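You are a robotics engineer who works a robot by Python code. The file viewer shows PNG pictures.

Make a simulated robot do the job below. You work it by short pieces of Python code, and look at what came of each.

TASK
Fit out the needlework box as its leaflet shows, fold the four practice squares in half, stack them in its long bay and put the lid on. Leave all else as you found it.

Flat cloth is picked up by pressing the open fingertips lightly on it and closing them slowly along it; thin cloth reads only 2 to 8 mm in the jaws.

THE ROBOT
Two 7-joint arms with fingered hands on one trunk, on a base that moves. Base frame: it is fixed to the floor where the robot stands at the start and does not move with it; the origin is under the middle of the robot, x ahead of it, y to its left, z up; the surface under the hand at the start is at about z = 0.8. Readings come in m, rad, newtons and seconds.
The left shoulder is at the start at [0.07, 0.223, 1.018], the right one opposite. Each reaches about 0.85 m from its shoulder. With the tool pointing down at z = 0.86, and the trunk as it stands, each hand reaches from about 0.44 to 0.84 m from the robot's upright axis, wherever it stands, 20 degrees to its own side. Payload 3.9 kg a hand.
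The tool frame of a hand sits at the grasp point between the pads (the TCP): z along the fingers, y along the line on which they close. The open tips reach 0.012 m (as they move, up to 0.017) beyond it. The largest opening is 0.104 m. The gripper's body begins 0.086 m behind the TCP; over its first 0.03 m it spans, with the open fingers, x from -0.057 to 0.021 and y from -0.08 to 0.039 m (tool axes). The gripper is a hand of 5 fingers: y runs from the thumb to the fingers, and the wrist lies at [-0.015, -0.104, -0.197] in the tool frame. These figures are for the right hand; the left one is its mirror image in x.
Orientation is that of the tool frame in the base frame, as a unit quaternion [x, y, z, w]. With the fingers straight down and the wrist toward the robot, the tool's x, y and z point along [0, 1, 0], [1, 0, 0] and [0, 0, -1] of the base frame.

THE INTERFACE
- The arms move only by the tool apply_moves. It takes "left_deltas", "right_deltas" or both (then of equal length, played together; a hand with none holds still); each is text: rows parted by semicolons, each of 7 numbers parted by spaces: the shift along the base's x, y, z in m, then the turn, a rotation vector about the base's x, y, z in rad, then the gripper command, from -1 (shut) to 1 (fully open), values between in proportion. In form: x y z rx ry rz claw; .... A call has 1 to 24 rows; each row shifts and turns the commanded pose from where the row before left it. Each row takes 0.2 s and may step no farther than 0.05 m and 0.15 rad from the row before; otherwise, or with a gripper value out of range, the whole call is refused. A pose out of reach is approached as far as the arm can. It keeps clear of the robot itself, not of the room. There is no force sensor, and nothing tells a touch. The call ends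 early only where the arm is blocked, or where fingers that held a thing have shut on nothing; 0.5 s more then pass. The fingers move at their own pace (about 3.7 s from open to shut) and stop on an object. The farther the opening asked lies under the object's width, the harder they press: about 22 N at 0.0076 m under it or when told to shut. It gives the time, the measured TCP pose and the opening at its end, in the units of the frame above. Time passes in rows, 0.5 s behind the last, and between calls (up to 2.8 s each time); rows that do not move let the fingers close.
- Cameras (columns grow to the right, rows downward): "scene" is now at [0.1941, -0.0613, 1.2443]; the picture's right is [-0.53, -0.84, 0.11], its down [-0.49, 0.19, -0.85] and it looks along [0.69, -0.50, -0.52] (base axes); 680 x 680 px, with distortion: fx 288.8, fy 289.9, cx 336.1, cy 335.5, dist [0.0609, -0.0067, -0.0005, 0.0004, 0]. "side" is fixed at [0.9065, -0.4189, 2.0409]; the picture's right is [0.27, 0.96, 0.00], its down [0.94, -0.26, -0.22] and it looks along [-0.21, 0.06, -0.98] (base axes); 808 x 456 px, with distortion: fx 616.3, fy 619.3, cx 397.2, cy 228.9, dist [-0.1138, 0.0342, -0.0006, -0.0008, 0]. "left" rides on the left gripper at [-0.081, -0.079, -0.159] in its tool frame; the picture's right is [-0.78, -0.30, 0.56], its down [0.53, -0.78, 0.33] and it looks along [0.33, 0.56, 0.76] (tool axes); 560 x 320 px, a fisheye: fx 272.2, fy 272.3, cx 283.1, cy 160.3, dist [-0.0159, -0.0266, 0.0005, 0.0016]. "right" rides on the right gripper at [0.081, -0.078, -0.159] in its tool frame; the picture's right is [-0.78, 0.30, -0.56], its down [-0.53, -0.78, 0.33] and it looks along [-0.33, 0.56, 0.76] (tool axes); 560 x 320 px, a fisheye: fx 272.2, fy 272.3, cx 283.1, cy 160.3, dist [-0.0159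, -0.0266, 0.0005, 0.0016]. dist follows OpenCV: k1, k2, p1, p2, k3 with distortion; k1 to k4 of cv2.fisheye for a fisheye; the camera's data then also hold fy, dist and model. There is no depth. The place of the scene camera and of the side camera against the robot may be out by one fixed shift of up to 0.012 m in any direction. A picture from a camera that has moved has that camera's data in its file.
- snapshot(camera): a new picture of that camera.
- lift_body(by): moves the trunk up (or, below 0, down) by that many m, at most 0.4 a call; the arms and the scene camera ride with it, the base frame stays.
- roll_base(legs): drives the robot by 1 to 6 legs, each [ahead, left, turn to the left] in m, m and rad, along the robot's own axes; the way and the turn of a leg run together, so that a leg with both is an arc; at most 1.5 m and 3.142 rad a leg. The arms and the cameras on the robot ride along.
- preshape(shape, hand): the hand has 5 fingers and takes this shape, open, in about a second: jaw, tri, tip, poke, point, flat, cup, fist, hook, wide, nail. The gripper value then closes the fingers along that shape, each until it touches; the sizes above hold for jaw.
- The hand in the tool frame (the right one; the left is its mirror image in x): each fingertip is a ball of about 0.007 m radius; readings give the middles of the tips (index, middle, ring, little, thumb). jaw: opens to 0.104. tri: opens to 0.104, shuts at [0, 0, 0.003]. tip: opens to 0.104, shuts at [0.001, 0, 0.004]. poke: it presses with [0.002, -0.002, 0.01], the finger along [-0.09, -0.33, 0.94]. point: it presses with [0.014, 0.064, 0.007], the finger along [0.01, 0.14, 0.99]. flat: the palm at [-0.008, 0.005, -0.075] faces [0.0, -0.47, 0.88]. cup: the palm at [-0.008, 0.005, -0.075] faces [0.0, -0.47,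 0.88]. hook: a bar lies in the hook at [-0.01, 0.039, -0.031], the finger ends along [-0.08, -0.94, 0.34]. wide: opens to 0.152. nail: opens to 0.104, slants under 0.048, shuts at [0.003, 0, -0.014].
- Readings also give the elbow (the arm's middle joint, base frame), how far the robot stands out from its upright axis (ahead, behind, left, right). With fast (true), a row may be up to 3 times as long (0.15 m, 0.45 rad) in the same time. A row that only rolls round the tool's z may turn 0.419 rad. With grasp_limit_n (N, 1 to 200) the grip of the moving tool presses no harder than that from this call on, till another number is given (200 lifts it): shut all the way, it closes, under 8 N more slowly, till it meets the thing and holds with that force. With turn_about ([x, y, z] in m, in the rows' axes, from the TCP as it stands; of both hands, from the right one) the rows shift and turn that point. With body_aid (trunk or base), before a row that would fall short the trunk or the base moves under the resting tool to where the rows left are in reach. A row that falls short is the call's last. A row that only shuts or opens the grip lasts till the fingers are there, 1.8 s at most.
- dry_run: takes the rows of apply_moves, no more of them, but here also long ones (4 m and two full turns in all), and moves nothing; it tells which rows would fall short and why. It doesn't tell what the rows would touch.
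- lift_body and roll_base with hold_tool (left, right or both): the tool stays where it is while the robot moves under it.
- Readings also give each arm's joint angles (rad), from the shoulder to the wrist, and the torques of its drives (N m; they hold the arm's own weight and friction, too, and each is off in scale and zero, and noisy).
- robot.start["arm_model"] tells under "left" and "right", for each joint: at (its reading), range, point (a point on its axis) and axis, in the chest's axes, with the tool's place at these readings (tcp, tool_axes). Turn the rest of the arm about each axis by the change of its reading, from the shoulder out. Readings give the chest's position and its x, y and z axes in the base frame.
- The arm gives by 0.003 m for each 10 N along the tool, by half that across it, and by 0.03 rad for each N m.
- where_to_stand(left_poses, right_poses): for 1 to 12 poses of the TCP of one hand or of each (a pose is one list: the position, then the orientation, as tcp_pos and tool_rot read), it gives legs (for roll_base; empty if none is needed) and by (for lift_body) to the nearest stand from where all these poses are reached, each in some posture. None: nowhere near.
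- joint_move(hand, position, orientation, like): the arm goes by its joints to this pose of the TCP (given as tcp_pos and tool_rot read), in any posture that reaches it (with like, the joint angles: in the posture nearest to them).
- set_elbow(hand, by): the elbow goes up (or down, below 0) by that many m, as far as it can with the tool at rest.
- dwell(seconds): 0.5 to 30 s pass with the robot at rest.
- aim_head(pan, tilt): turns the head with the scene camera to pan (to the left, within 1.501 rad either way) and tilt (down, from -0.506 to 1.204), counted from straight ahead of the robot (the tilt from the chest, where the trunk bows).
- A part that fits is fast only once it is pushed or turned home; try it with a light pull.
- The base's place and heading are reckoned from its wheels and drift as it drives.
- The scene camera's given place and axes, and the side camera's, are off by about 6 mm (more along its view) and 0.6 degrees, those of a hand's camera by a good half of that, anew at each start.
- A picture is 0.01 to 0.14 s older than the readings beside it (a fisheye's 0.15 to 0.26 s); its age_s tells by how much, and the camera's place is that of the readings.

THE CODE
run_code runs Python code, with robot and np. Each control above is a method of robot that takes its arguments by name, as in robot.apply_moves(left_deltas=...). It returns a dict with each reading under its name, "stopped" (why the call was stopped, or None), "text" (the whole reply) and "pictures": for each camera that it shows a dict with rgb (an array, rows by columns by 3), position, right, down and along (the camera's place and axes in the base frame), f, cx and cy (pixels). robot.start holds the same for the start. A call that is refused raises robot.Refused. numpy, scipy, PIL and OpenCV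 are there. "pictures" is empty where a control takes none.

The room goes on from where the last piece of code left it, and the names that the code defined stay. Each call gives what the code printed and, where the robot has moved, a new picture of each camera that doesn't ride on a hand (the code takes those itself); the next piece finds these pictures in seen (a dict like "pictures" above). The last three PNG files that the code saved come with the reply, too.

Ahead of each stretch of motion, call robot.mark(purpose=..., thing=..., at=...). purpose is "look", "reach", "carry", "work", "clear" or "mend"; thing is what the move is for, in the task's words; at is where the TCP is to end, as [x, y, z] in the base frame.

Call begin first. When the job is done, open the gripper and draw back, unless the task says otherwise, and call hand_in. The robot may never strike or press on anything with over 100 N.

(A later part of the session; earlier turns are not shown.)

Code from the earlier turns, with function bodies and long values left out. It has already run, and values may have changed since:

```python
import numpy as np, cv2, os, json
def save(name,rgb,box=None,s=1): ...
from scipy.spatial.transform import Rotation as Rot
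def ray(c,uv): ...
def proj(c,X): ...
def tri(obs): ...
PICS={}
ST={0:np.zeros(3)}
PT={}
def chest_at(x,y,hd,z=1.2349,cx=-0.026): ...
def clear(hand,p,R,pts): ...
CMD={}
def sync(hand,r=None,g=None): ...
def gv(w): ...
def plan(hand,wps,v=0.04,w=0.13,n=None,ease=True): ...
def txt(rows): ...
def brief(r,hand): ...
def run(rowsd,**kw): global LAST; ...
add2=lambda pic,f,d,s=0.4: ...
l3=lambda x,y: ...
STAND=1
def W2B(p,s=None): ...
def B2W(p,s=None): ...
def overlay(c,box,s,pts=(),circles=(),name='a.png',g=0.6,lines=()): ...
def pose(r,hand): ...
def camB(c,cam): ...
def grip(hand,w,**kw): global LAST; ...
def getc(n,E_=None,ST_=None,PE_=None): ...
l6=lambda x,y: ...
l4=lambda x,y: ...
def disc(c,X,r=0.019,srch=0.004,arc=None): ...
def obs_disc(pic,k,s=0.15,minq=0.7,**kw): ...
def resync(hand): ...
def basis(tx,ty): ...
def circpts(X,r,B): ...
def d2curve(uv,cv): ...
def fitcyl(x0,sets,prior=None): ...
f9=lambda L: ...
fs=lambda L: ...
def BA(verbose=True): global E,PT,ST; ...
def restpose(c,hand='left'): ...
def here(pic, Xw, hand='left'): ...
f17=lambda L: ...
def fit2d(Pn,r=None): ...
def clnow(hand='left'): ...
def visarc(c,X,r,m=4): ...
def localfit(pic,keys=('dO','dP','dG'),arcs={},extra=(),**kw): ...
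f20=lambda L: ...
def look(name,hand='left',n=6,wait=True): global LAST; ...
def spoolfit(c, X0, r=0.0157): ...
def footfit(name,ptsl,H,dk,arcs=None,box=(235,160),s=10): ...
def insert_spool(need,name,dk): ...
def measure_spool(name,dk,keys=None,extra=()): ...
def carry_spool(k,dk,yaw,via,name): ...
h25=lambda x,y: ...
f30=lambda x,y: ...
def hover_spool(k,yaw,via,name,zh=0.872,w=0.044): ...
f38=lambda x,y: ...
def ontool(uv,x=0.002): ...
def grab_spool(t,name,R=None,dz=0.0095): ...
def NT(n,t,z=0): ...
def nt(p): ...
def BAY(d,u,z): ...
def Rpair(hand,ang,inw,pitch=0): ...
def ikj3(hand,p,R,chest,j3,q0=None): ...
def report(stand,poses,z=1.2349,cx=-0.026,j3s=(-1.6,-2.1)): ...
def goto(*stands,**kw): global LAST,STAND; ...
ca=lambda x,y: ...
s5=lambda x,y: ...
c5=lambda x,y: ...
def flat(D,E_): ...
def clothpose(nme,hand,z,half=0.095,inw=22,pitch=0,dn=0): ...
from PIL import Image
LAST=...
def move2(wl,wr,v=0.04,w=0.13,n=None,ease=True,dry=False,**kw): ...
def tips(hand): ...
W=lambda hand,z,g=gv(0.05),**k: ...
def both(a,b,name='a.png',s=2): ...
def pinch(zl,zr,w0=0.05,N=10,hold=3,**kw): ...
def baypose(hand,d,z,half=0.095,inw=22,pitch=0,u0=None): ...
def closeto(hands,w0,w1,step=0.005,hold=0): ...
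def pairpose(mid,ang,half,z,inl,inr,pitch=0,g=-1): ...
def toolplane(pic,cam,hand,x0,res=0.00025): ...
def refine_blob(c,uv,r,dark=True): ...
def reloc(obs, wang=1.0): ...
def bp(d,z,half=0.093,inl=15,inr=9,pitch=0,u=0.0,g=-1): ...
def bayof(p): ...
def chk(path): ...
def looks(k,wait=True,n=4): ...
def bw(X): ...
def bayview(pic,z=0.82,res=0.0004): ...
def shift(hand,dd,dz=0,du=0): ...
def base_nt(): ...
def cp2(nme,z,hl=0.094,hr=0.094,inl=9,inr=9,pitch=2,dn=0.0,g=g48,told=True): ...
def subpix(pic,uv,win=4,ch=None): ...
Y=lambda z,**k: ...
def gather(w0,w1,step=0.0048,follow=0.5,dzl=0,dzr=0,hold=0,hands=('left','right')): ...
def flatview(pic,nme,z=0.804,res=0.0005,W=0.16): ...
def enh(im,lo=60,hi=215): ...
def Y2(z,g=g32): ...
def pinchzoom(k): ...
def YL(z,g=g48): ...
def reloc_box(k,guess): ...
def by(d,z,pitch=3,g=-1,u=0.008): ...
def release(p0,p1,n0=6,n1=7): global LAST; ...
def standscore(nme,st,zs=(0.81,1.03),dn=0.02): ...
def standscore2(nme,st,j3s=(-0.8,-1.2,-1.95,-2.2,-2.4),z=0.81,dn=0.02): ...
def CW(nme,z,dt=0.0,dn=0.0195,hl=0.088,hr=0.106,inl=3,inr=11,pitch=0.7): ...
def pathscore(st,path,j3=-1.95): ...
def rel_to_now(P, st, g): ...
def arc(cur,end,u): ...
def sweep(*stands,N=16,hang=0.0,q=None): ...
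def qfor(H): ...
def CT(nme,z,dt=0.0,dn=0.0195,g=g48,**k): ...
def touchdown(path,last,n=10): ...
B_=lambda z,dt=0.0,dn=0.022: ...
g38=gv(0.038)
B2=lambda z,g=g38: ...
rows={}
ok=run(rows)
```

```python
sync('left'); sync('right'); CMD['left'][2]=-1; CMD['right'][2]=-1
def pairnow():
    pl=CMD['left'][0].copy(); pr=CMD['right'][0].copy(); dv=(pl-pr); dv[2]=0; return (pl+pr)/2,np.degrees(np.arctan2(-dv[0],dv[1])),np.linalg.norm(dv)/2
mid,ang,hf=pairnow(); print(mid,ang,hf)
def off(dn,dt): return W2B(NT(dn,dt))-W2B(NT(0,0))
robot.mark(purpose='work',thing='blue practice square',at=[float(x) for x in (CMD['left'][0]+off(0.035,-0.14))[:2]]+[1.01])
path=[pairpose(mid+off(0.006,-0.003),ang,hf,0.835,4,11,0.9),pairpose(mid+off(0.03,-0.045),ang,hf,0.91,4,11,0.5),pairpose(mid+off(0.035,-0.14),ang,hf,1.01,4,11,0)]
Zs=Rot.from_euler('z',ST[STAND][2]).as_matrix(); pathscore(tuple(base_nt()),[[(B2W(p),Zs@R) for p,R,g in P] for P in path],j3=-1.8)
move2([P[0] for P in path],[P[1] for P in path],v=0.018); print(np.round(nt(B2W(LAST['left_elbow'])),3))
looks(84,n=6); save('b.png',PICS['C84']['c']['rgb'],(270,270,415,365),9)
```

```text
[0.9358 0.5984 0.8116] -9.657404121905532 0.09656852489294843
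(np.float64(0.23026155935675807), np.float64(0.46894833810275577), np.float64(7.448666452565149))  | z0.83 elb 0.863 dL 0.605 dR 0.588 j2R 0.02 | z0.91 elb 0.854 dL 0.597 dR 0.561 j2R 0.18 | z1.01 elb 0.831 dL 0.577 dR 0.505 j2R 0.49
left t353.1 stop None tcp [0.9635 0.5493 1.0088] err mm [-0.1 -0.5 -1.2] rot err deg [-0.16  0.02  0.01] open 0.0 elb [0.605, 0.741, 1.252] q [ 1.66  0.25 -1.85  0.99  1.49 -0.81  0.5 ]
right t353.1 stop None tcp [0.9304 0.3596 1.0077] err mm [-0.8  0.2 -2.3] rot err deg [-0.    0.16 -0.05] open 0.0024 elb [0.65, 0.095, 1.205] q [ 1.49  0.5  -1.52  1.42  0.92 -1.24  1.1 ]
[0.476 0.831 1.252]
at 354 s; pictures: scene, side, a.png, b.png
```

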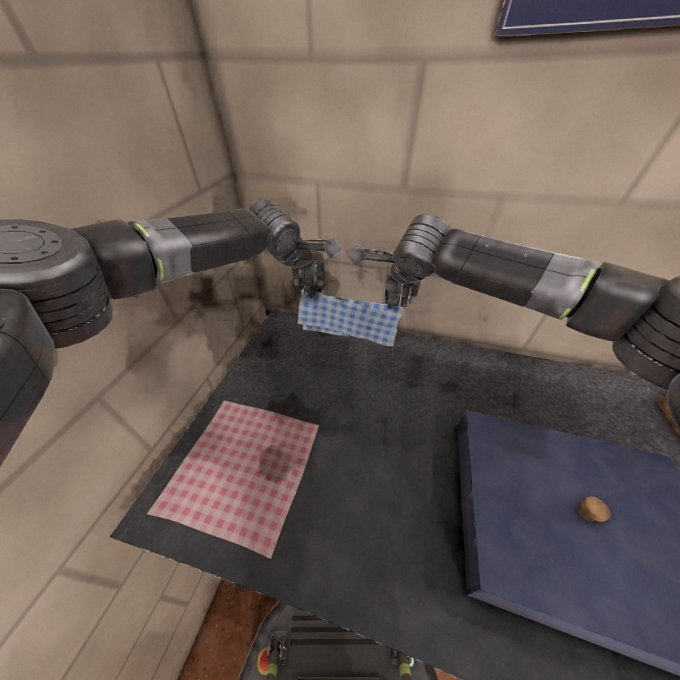

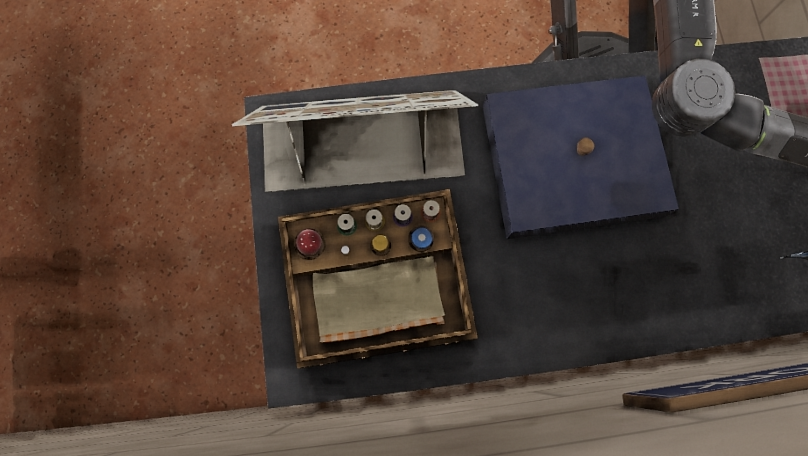

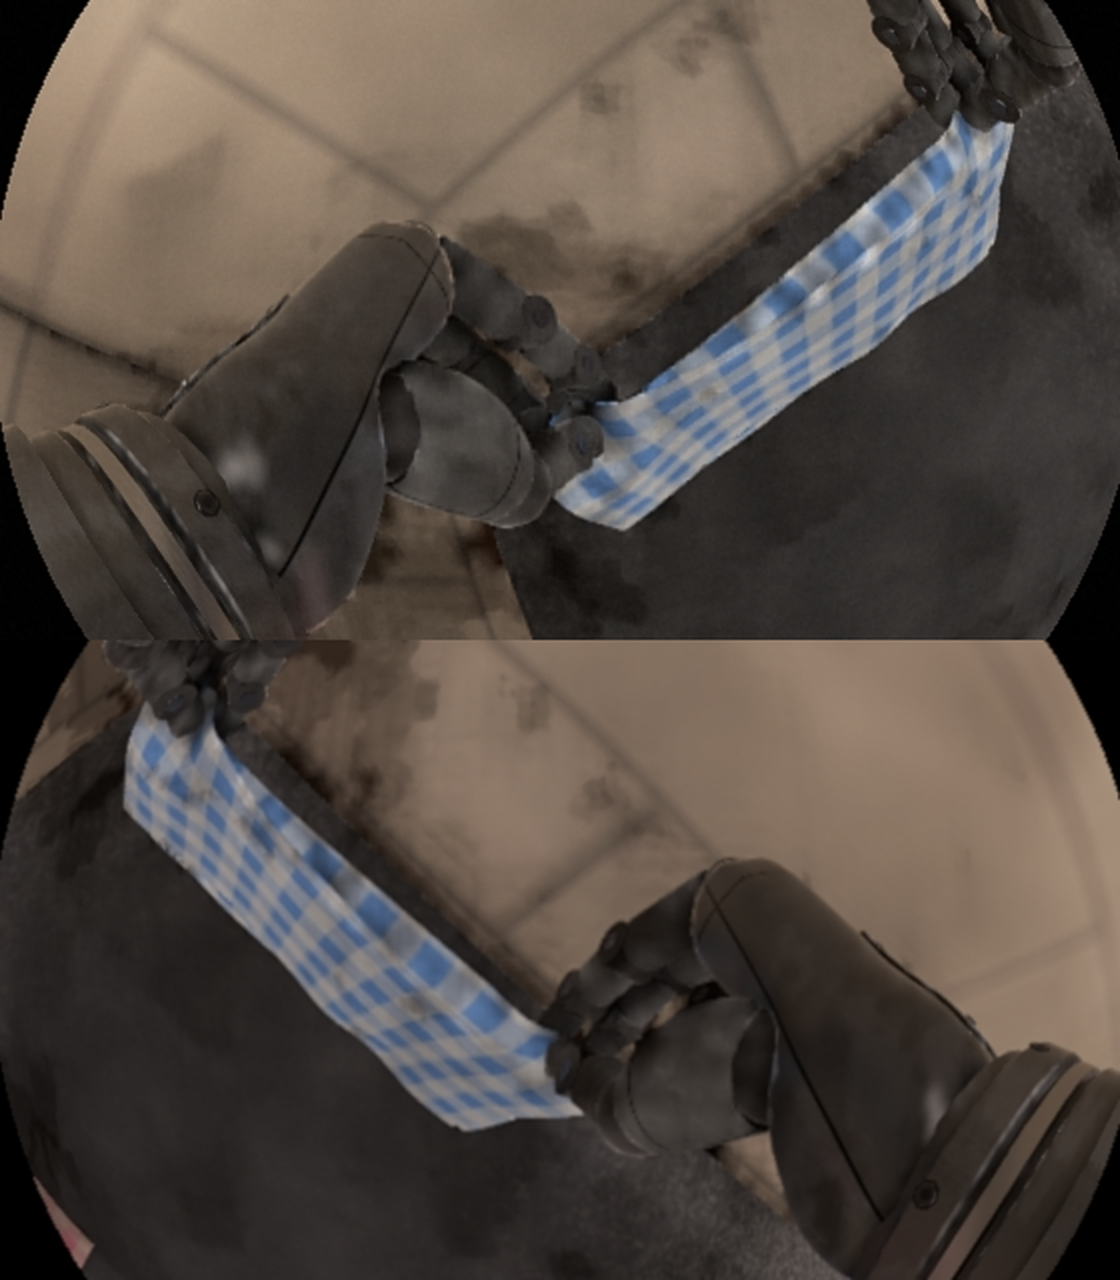

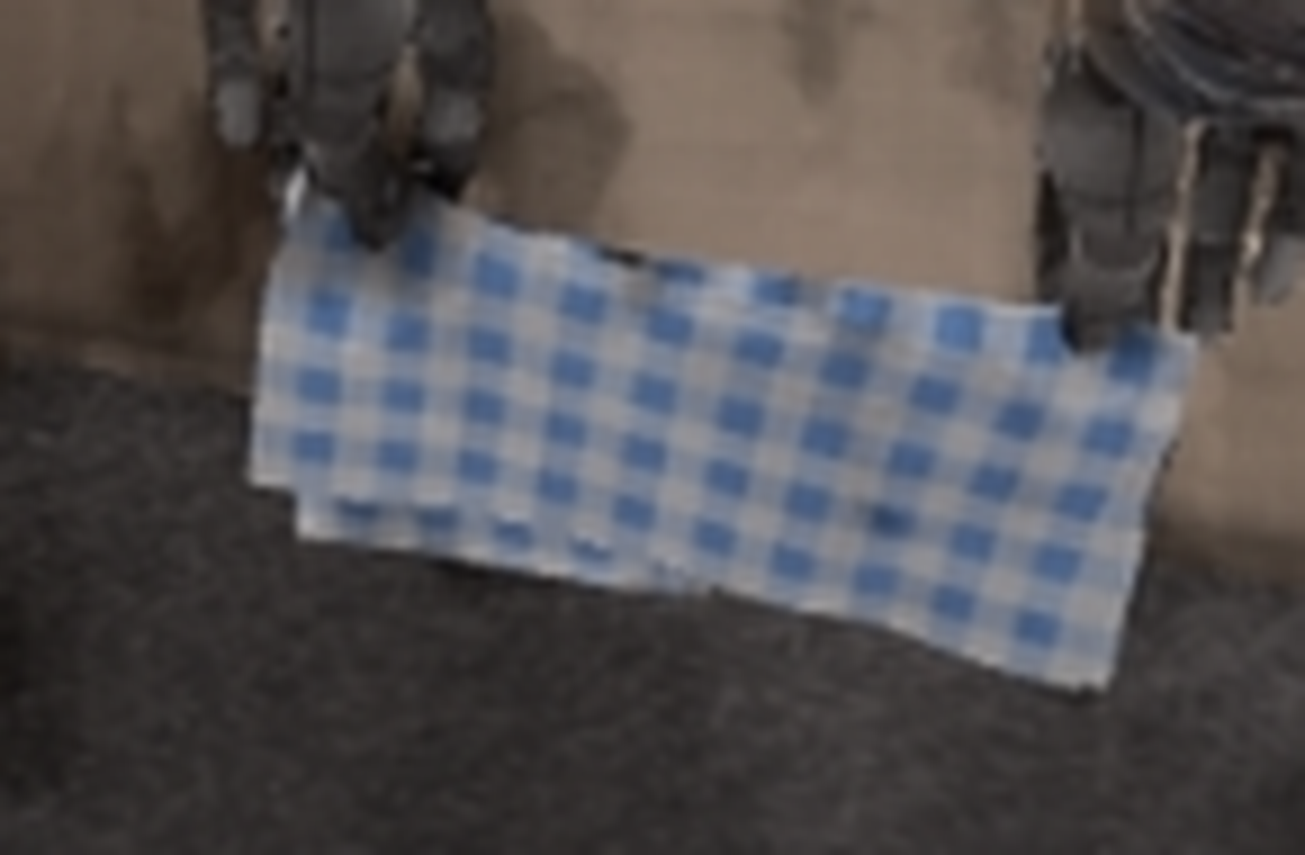

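```python
stX=(0.228,-0.21,-9)
sweep((0.215,0.22,-6),stX,hang=0.13)
b=NT(stX[0],stX[1]); ch=chest_at(b[0],b[1],stX[2])
for d,z in((0.004,0.955),(0.06,0.91),(0.118,0.862)):
    p,R=baypose('right',d,z,0.0965,11,3)
    print(d,z,[(j3,round(min(clear('right',p,R,ikj3('right',p,R,ch,j3,np.array(LAST['right_joint angles']))[2]).values()),3)) for j3 in(-1.5,-1.7,-1.9,-2.1)])
cs,cl,cr=[getc(p+'84') for p in 'CLR']
print(B2W(LAST['left_tcp_pos']),B2W(LAST['right_tcp_pos']))
print('nearL',tri([(cs,(297.3,323.3)),(cl,(312,264.5)),(cr,(62,83.5))])); print('nearR',tri([(cs,(392.5,346.3)),(cl,(496.5,124)),(cr,(232,245))]))
X=tri([(cs,(297.3,323.3)),(cl,(312,264.5)),(cr,(62,83.5))])[0]; d_=ray(cs,(302.4,329.5))[0]
for dx in(0,0.01,0.02): t=(X[0]+dx-cs['position'][0])/d_[0]; print('farL if',dx,cs['position']+t*d_)
```

```text
min: left-leaf 0.172 wall 0.061 back wall 0.058 right-leaf 0.078; -max base n -0.232
0.004 0.955 [(-1.5, np.float64(0.056)), (-1.7, np.float64(0.068)), (-1.9, np.float64(0.078)), (-2.1, np.float64(0.086))]
0.06 0.91 [(-1.5, np.float64(0.042)), (-1.7, np.float64(0.057)), (-1.9, np.float64(0.071)), (-2.1, np.float64(0.084))]
0.118 0.862 [(-1.5, np.float64(0.025)), (-1.7, np.float64(0.042)), (-1.9, np.float64(0.058)), (-2.1, np.float64(0.073))]
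[0.954  0.5671 1.0083] [0.9245 0.3773 1.0076]
nearL (array([0.9376, 0.6119, 0.9168]), [0.0004, 0.0013, 0.0013])
nearR (array([0.9143, 0.3602, 0.8854]), [0.0005, 0.0033, 0.0035])
farL if 0 [0.9376 0.6005 0.8961]
farL if 0.01 [0.9476 0.6034 0.8866]
farL if 0.02 [0.9576 0.6064 0.877 ]
at 354 s; pictures: none, as the robot has not moved
```

```python
robot.mark(purpose='carry',thing='blue practice square',at=[float(x) for x in baypose('left',0.118,0.862)[0]])
goto((0.215,0.22,-6),stX); CMD['left'][2]=-1; CMD['right'][2]=-1
brief(LAST,'left'); brief(LAST,'right')
looks(85,n=5)
for pn in('L85','C85'): print(pn,{nm:np.round(proj(getc(pn),PT[nm]),1).tolist() for nm in('sO','sP','sY','sG','tp')})
```

```text
legs [[-0.0548, -0.2439, -0.2347], [0.0062, -0.4302, -0.0524]] stop None t 358.5 at n,t [ 0.2265 -0.2049] -9.625475842333385 stand 7 [0.72, 0.34, 0.36, 0.43]
left t358.5 stop None tcp [ 0.8564 -0.3089  1.0085] err mm [0. 0. 0.] rot err deg [0. 0. 0.] open 0.0 elb [0.569, -0.022, 1.252] q [ 1.66  0.25 -1.85  0.99  1.49 -0.8   0.5 ]
right t358.5 stop None tcp [ 0.7703 -0.4807  1.0075] err mm [0. 0. 0.] rot err deg [0. 0. 0.] open 0.0024 elb [0.426, -0.654, 1.205] q [ 1.49  0.5  -1.52  1.42  0.92 -1.24  1.1 ]
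L85 {'sO': [494.1, 351.7], 'sP': [531.0, 307.4], 'sY': [560.3, 258.5], 'sG': [580.7, 212.0], 'tp': [483.8, 304.7]}
C85 {'sO': [319.1, 400.8], 'sP': [345.0, 399.6], 'sY': [371.0, 398.1], 'sG': [396.1, 397.0], 'tp': [330.8, 386.1]}
at 359 s; pictures: scene, side, a.png
```

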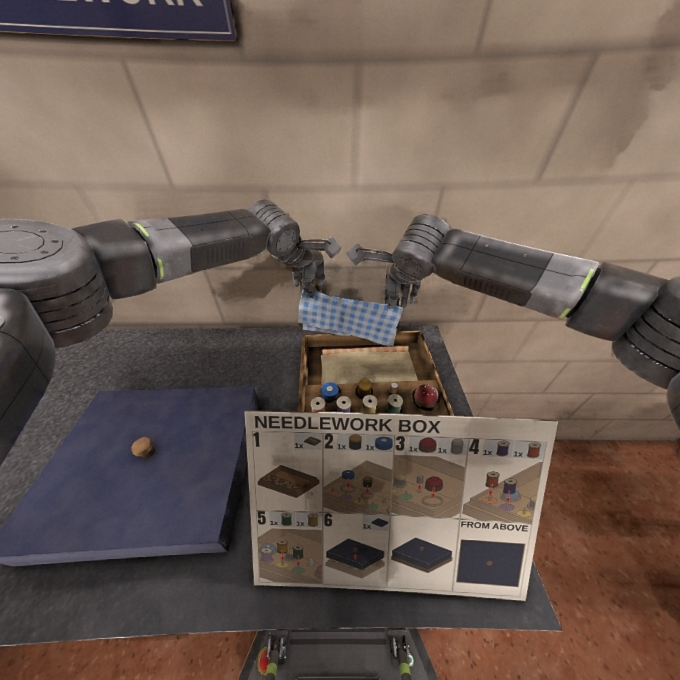

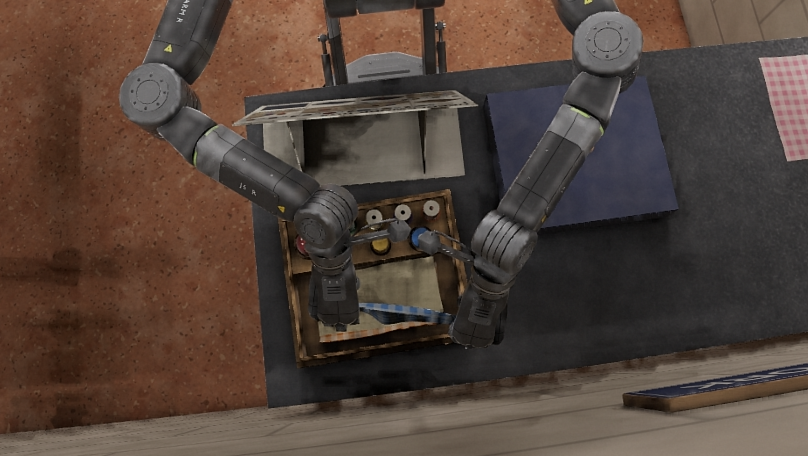

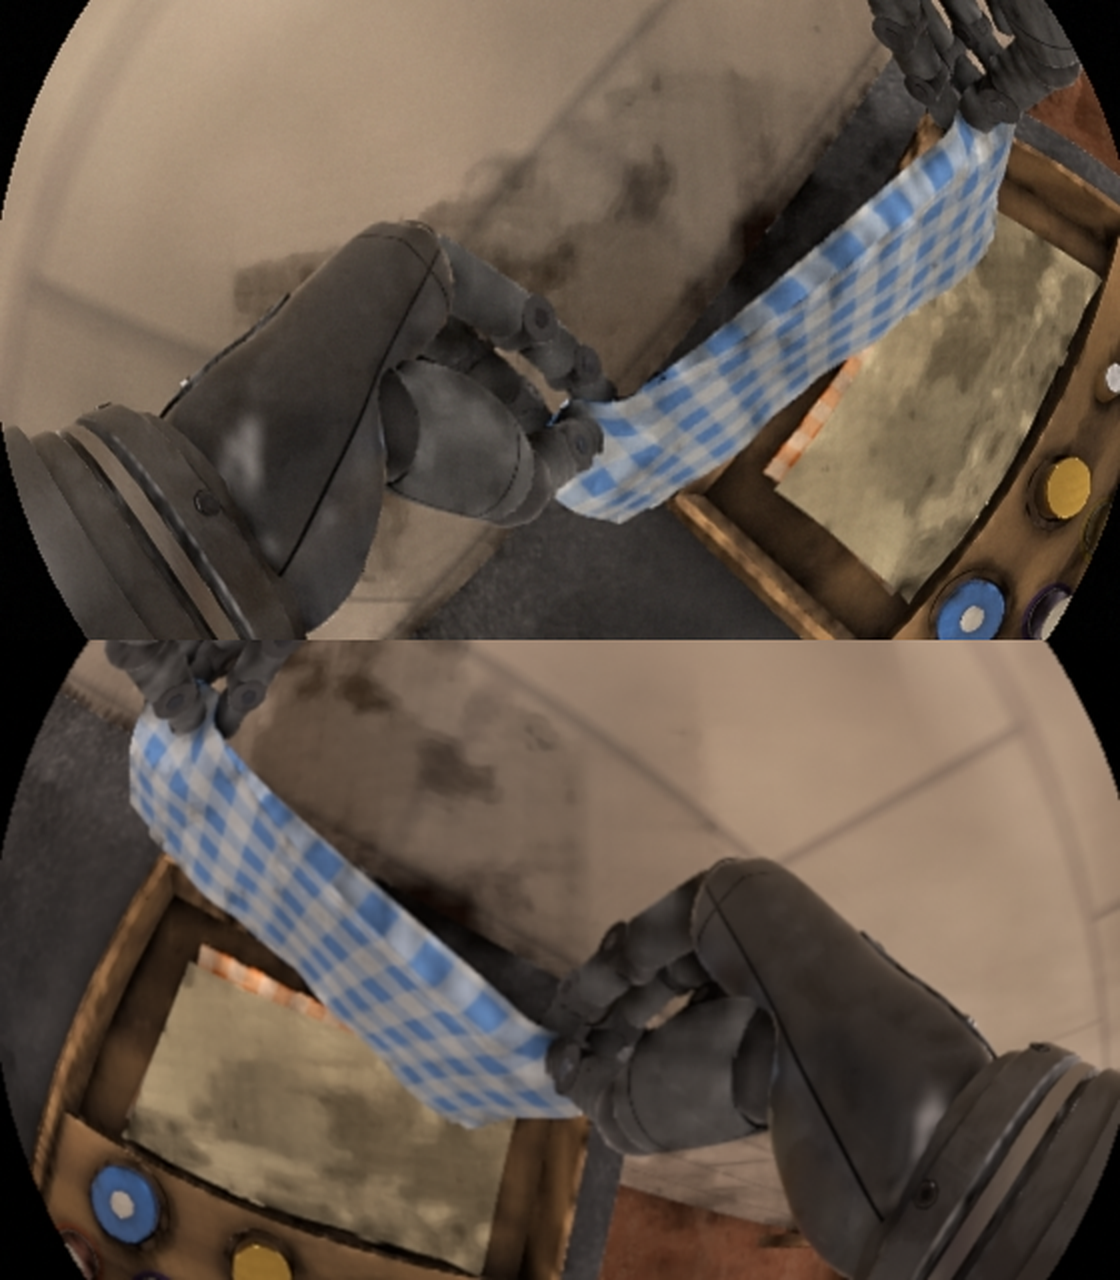

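```python
reloc_box(85,{'L85':dict(tp=(485.5,307.7)),'C85':dict(sO=(318,403.5),sP=(344,403),sY=(370,402),sG=(395.5,401.5),tp=(329.5,388.5))})
print('TCP',bayof(LAST['left_tcp_pos']),bayof(LAST['right_tcp_pos']))
mid,ang,hf=pairnow()
def bx(d,z,pitch=0,g=-1,u=-0.008): return bp(d,z,half=hf,inl=4,inr=11,pitch=pitch,u=u,g=g)
path=[bx(0.05,1.008),bx(0.014,0.99),bx(0.006,0.964)]
chk(path)
move2([P[0] for P in path],[P[1] for P in path],v=0.016,w=0.06); clnow('left'); clnow('right')
looks(86,wait=False,n=3); save('b.png',PICS['S86']['c']['rgb'],(260,170,500,380),5)
```

```text
stand 7 corr [ 0.0039 -0.0057  0.0037] -> [ 0.0045 -0.0017  0.0217] res [-0.2  0.5  0.3  0.1  0.2  0.   0.1 -0.2  0.1 -0.3  0.4 -0.1]
TCP [0.1599 0.13   1.0084] [ 0.0971 -0.0517  1.0074]
left ['e0.000 c0.143', 'e0.000 c0.116', 'e0.000 c0.092'] [ 1.63  0.31 -1.85  1.68  0.92 -1.22  1.56]
right ['e0.000 c0.112', 'e0.000 c0.093', 'e0.000 c0.072'] [ 1.37  0.87 -1.52  1.81  0.95 -1.03  0.85]
left t362.2 stop None tcp [ 0.698  -0.33    0.9638] err mm [-0.6 -0.2 -0.2] rot err deg [-0.18 -0.14 -0.06] open 0.0 elb [0.566, -0.016, 1.28] q [ 1.76  0.26 -2.03  1.68  0.99 -1.09  1.66]
right t362.2 stop None tcp [ 0.6729 -0.5201  0.9637] err mm [-0.4  0.2 -0.3] rot err deg [ 0.16  0.   -0.05] open 0.0024 elb [0.338, -0.736, 1.185] q [ 1.38  0.86 -1.53  1.81  0.94 -1.03  0.86]
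   clear {'up': 0.19, 'fore': 0.084, 'hand': 0.088, 'cam': 0.108}
   clear {'up': 0.152, 'fore': 0.066, 'hand': 0.102, 'cam': 0.102}
at 363 s; pictures: scene, side, a.png, b.png
```

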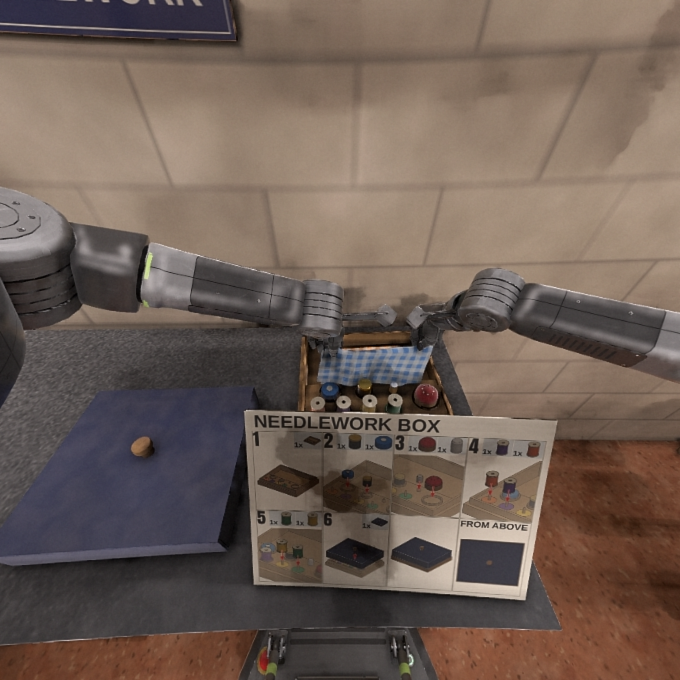

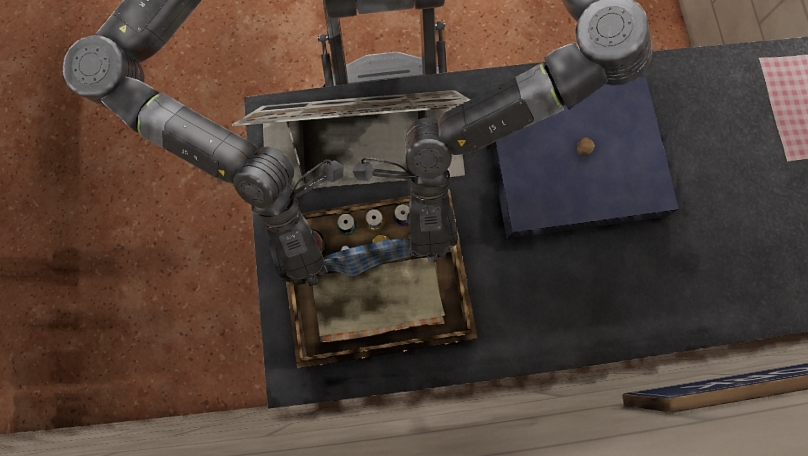

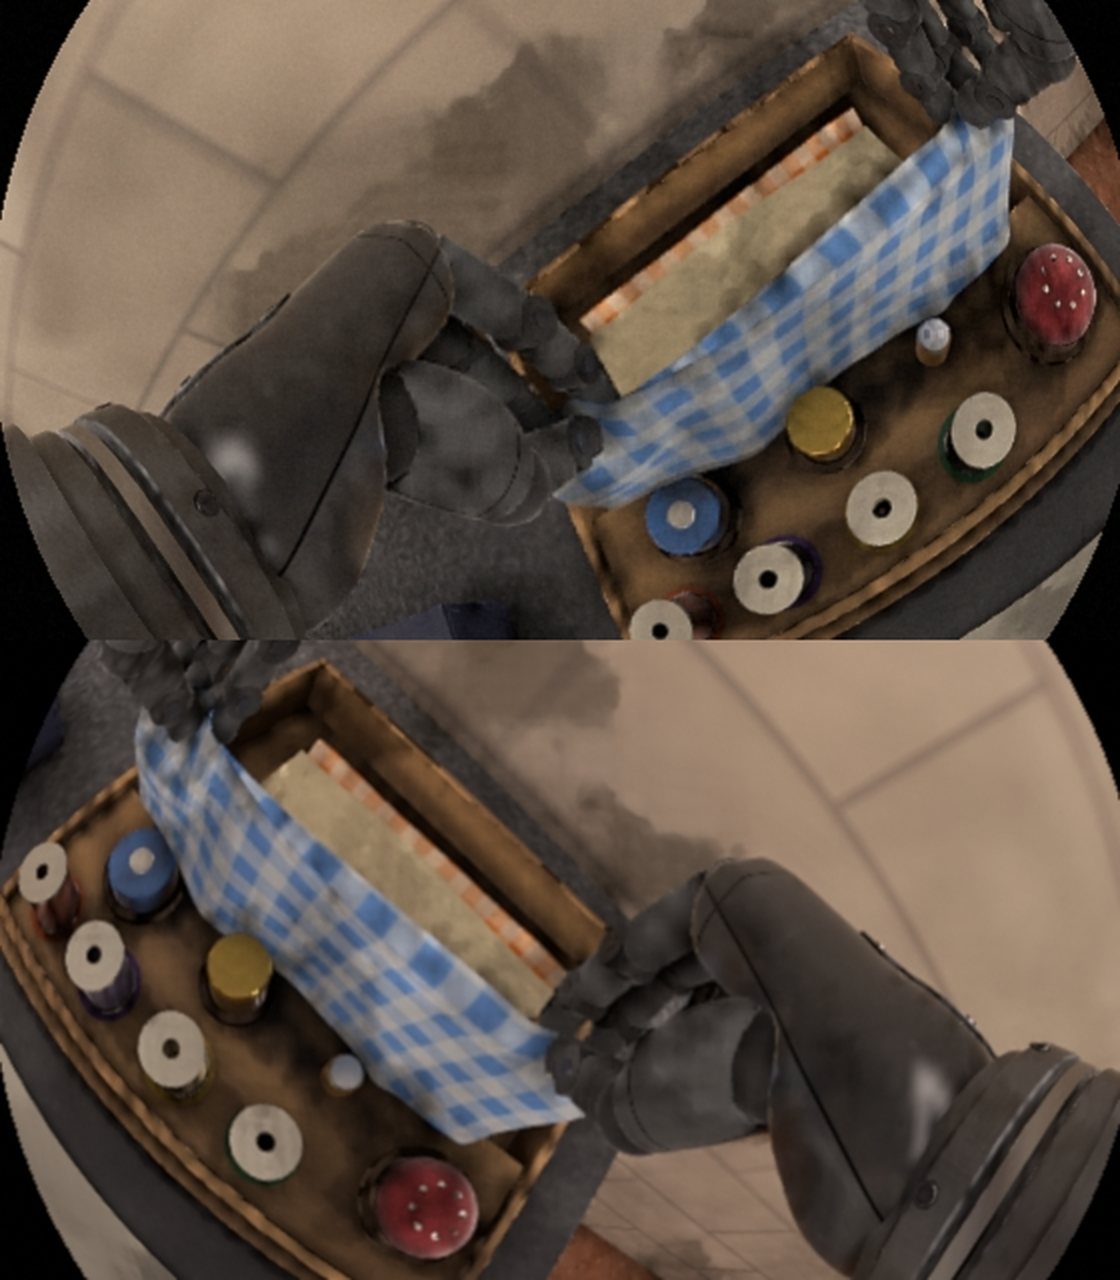

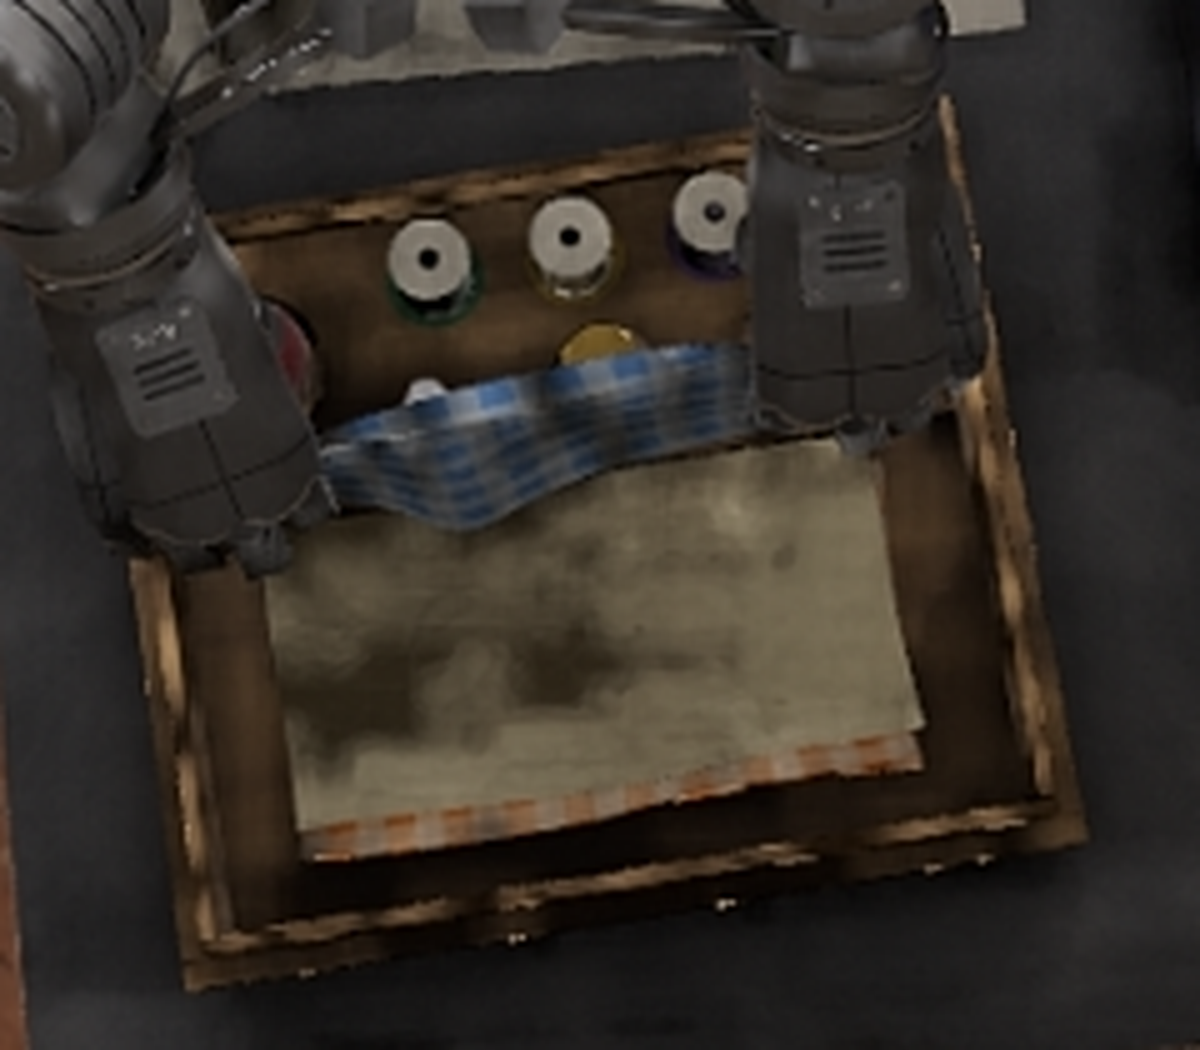

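```python
LAST=robot.set_elbow(hand='right',by=0.06); print(LAST['stopped']); brief(LAST,'right')
path=[bx(0.018,0.954),bx(0.038,0.937),bx(0.063,0.916,1),bx(0.093,0.889,3),bx(0.12,0.861,5)]
chk(path)
move2([P[0] for P in path],[P[1] for P in path],v=0.011); clnow('left'); clnow('right')
looks(87,wait=False,n=3); save('b.png',PICS['S87']['c']['rgb'],(260,170,500,380),5)
```

```text
None
right t364.0 stop None tcp [ 0.673  -0.5199  0.9644] err mm [-0.3  0.4  0.4] rot err deg [ 0.16  0.   -0.13] open 0.0024 elb [0.349, -0.732, 1.244] q [ 1.68  0.83 -1.92  1.81  1.02 -0.86  1.  ]
left ['e0.000 c0.095', 'e0.000 c0.097', 'e0.000 c0.091', 'e0.000 c0.081', 'e0.000 c0.068'] [ 1.47  0.11 -2.02  1.07  0.86 -0.83  1.44]
right ['e0.000 c0.091', 'e0.000 c0.088', 'e0.000 c0.081', 'e0.000 c0.071', 'e0.000 c0.057'] [ 1.43  0.54 -1.92  1.2   1.   -0.53  0.86]
left t368.2 stop None tcp [ 0.8117 -0.345   0.861 ] err mm [ 0.1 -0.2  0. ] rot err deg [ 0.06 -0.11  0.01] open 0.0 elb [0.564, -0.066, 1.179] q [ 1.46  0.11 -2.02  1.08  0.85 -0.83  1.45]
right t368.2 stop None tcp [ 0.7862 -0.5347  0.861 ] err mm [-0.2  0.6  0. ] rot err deg [0.15 0.08 0.12] open 0.0024 elb [0.414, -0.666, 1.177] q [ 1.44  0.54 -1.92  1.2   1.   -0.53  0.86]
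   clear {'up': 0.093, 'fore': 0.06, 'hand': 0.147, 'cam': 0.194}
   clear {'up': 0.079, 'fore': 0.049, 'hand': 0.165, 'cam': 0.188}
at 368 s; pictures: scene, side, a.png, b.png
```

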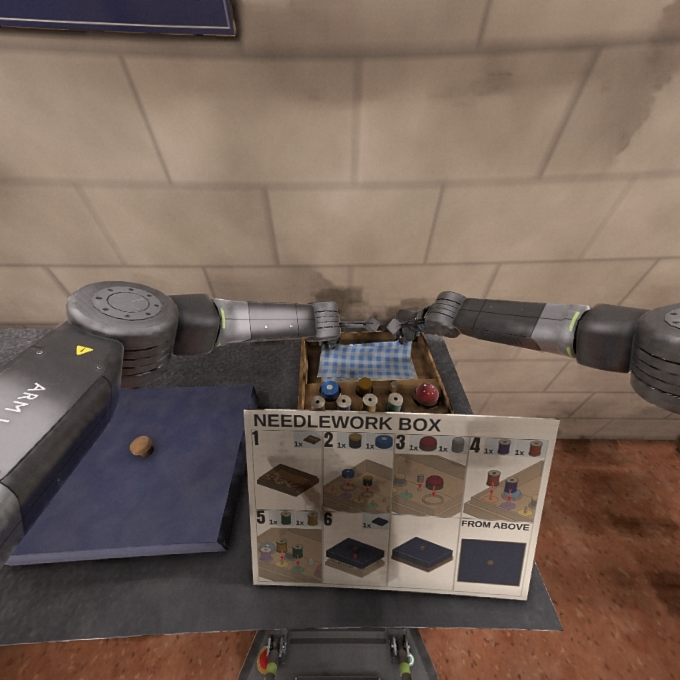

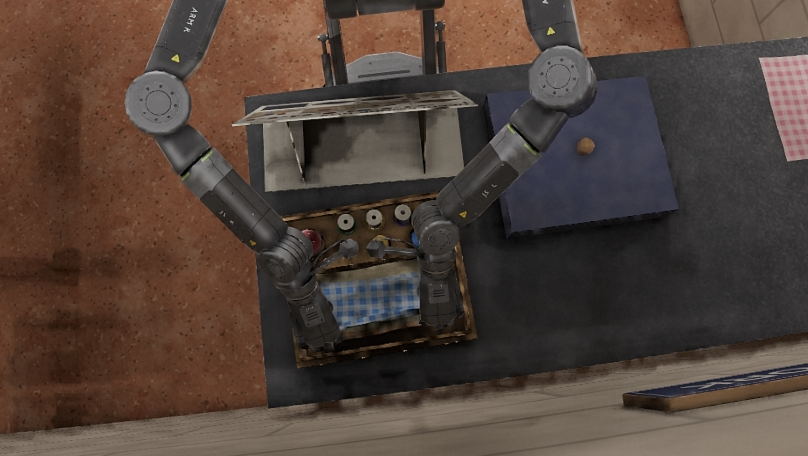

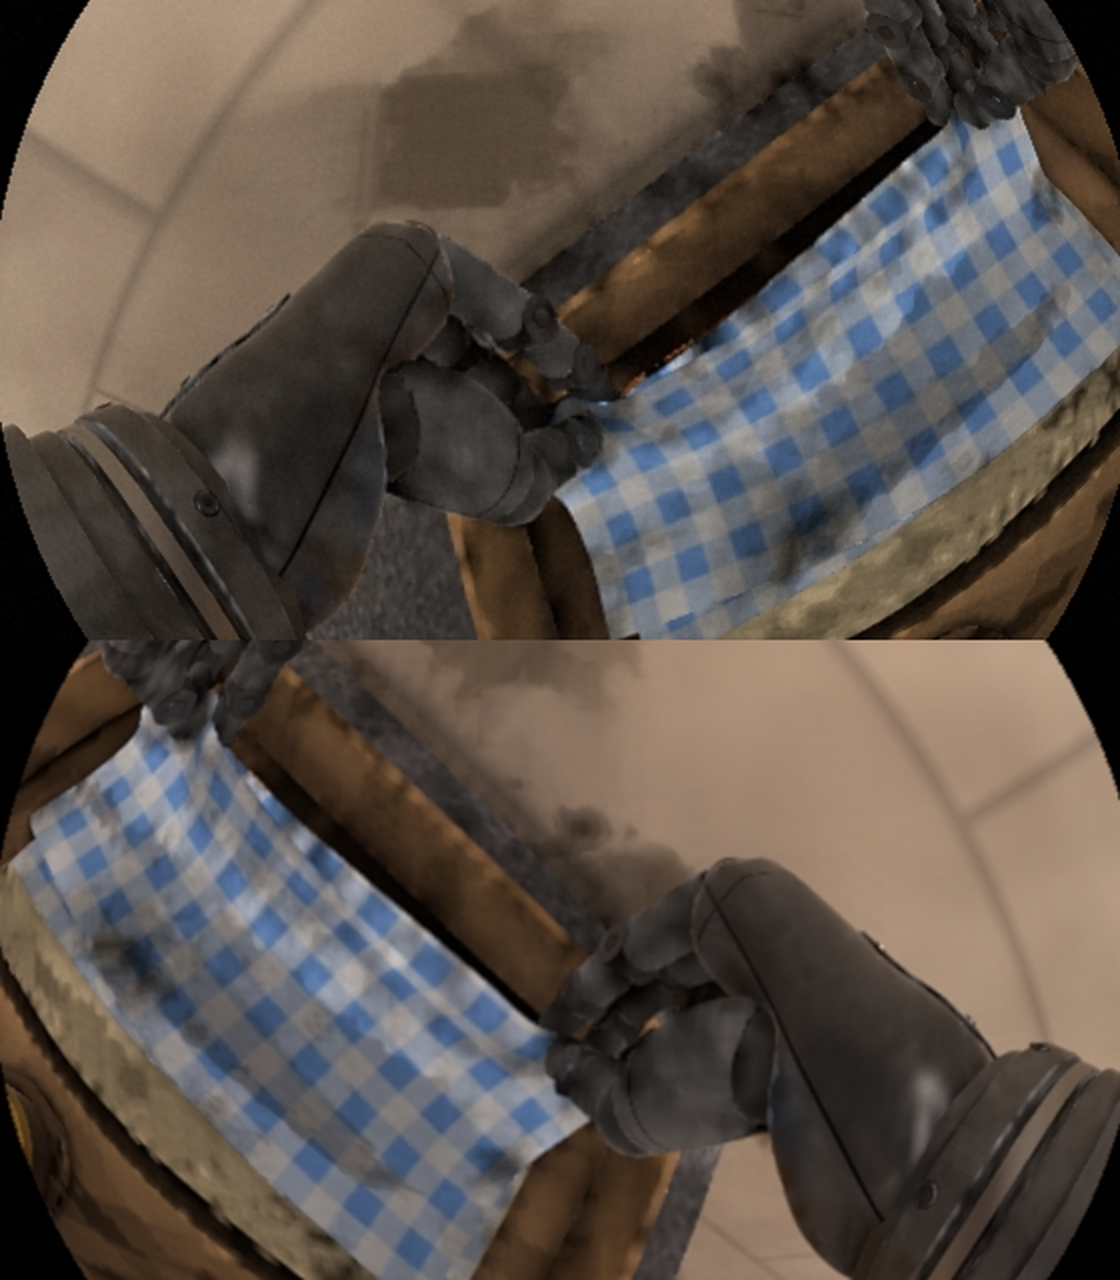

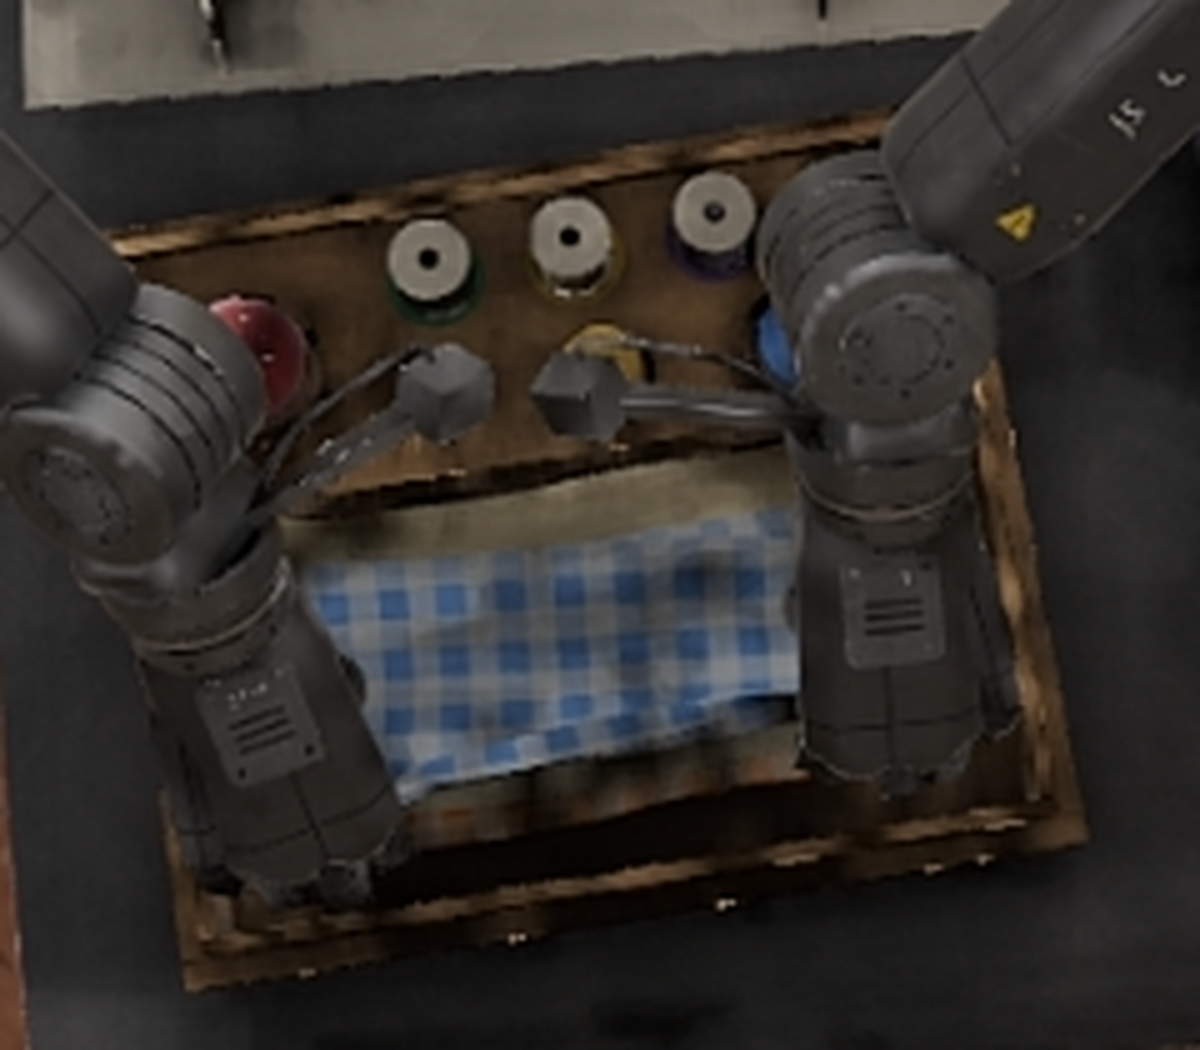

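```python
robot.mark(purpose='clear',thing='blue practice square',at=[float(v) for v in BAY(0.085,0,0.93)])
release(bx(0.108,0.863,5,g=gv(0.026)),[bx(0.10,0.88,5,g=gv(0.034)),bx(0.085,0.93,3,g=gv(0.034))])
looks(88)
```

```text
left t371.3 stop None tcp [ 0.7765 -0.3394  0.9297] err mm [-0.4  0.8 -0.3] rot err deg [0.26 0.06 0.1 ] open 0.0312 elb [0.57, -0.036, 1.229] q [ 1.61  0.21 -1.97  1.35  0.93 -0.99  1.46]
right t371.3 stop None tcp [ 0.7515 -0.5308  0.9303] err mm [-0.2 -0.1  0.3] rot err deg [ 0.09 -0.2  -0.13] open 0.0328 elb [0.39, -0.698, 1.22] q [ 1.58  0.67 -1.91  1.47  1.04 -0.7   0.89]
at 372 s; pictures: scene, side, a.png
```

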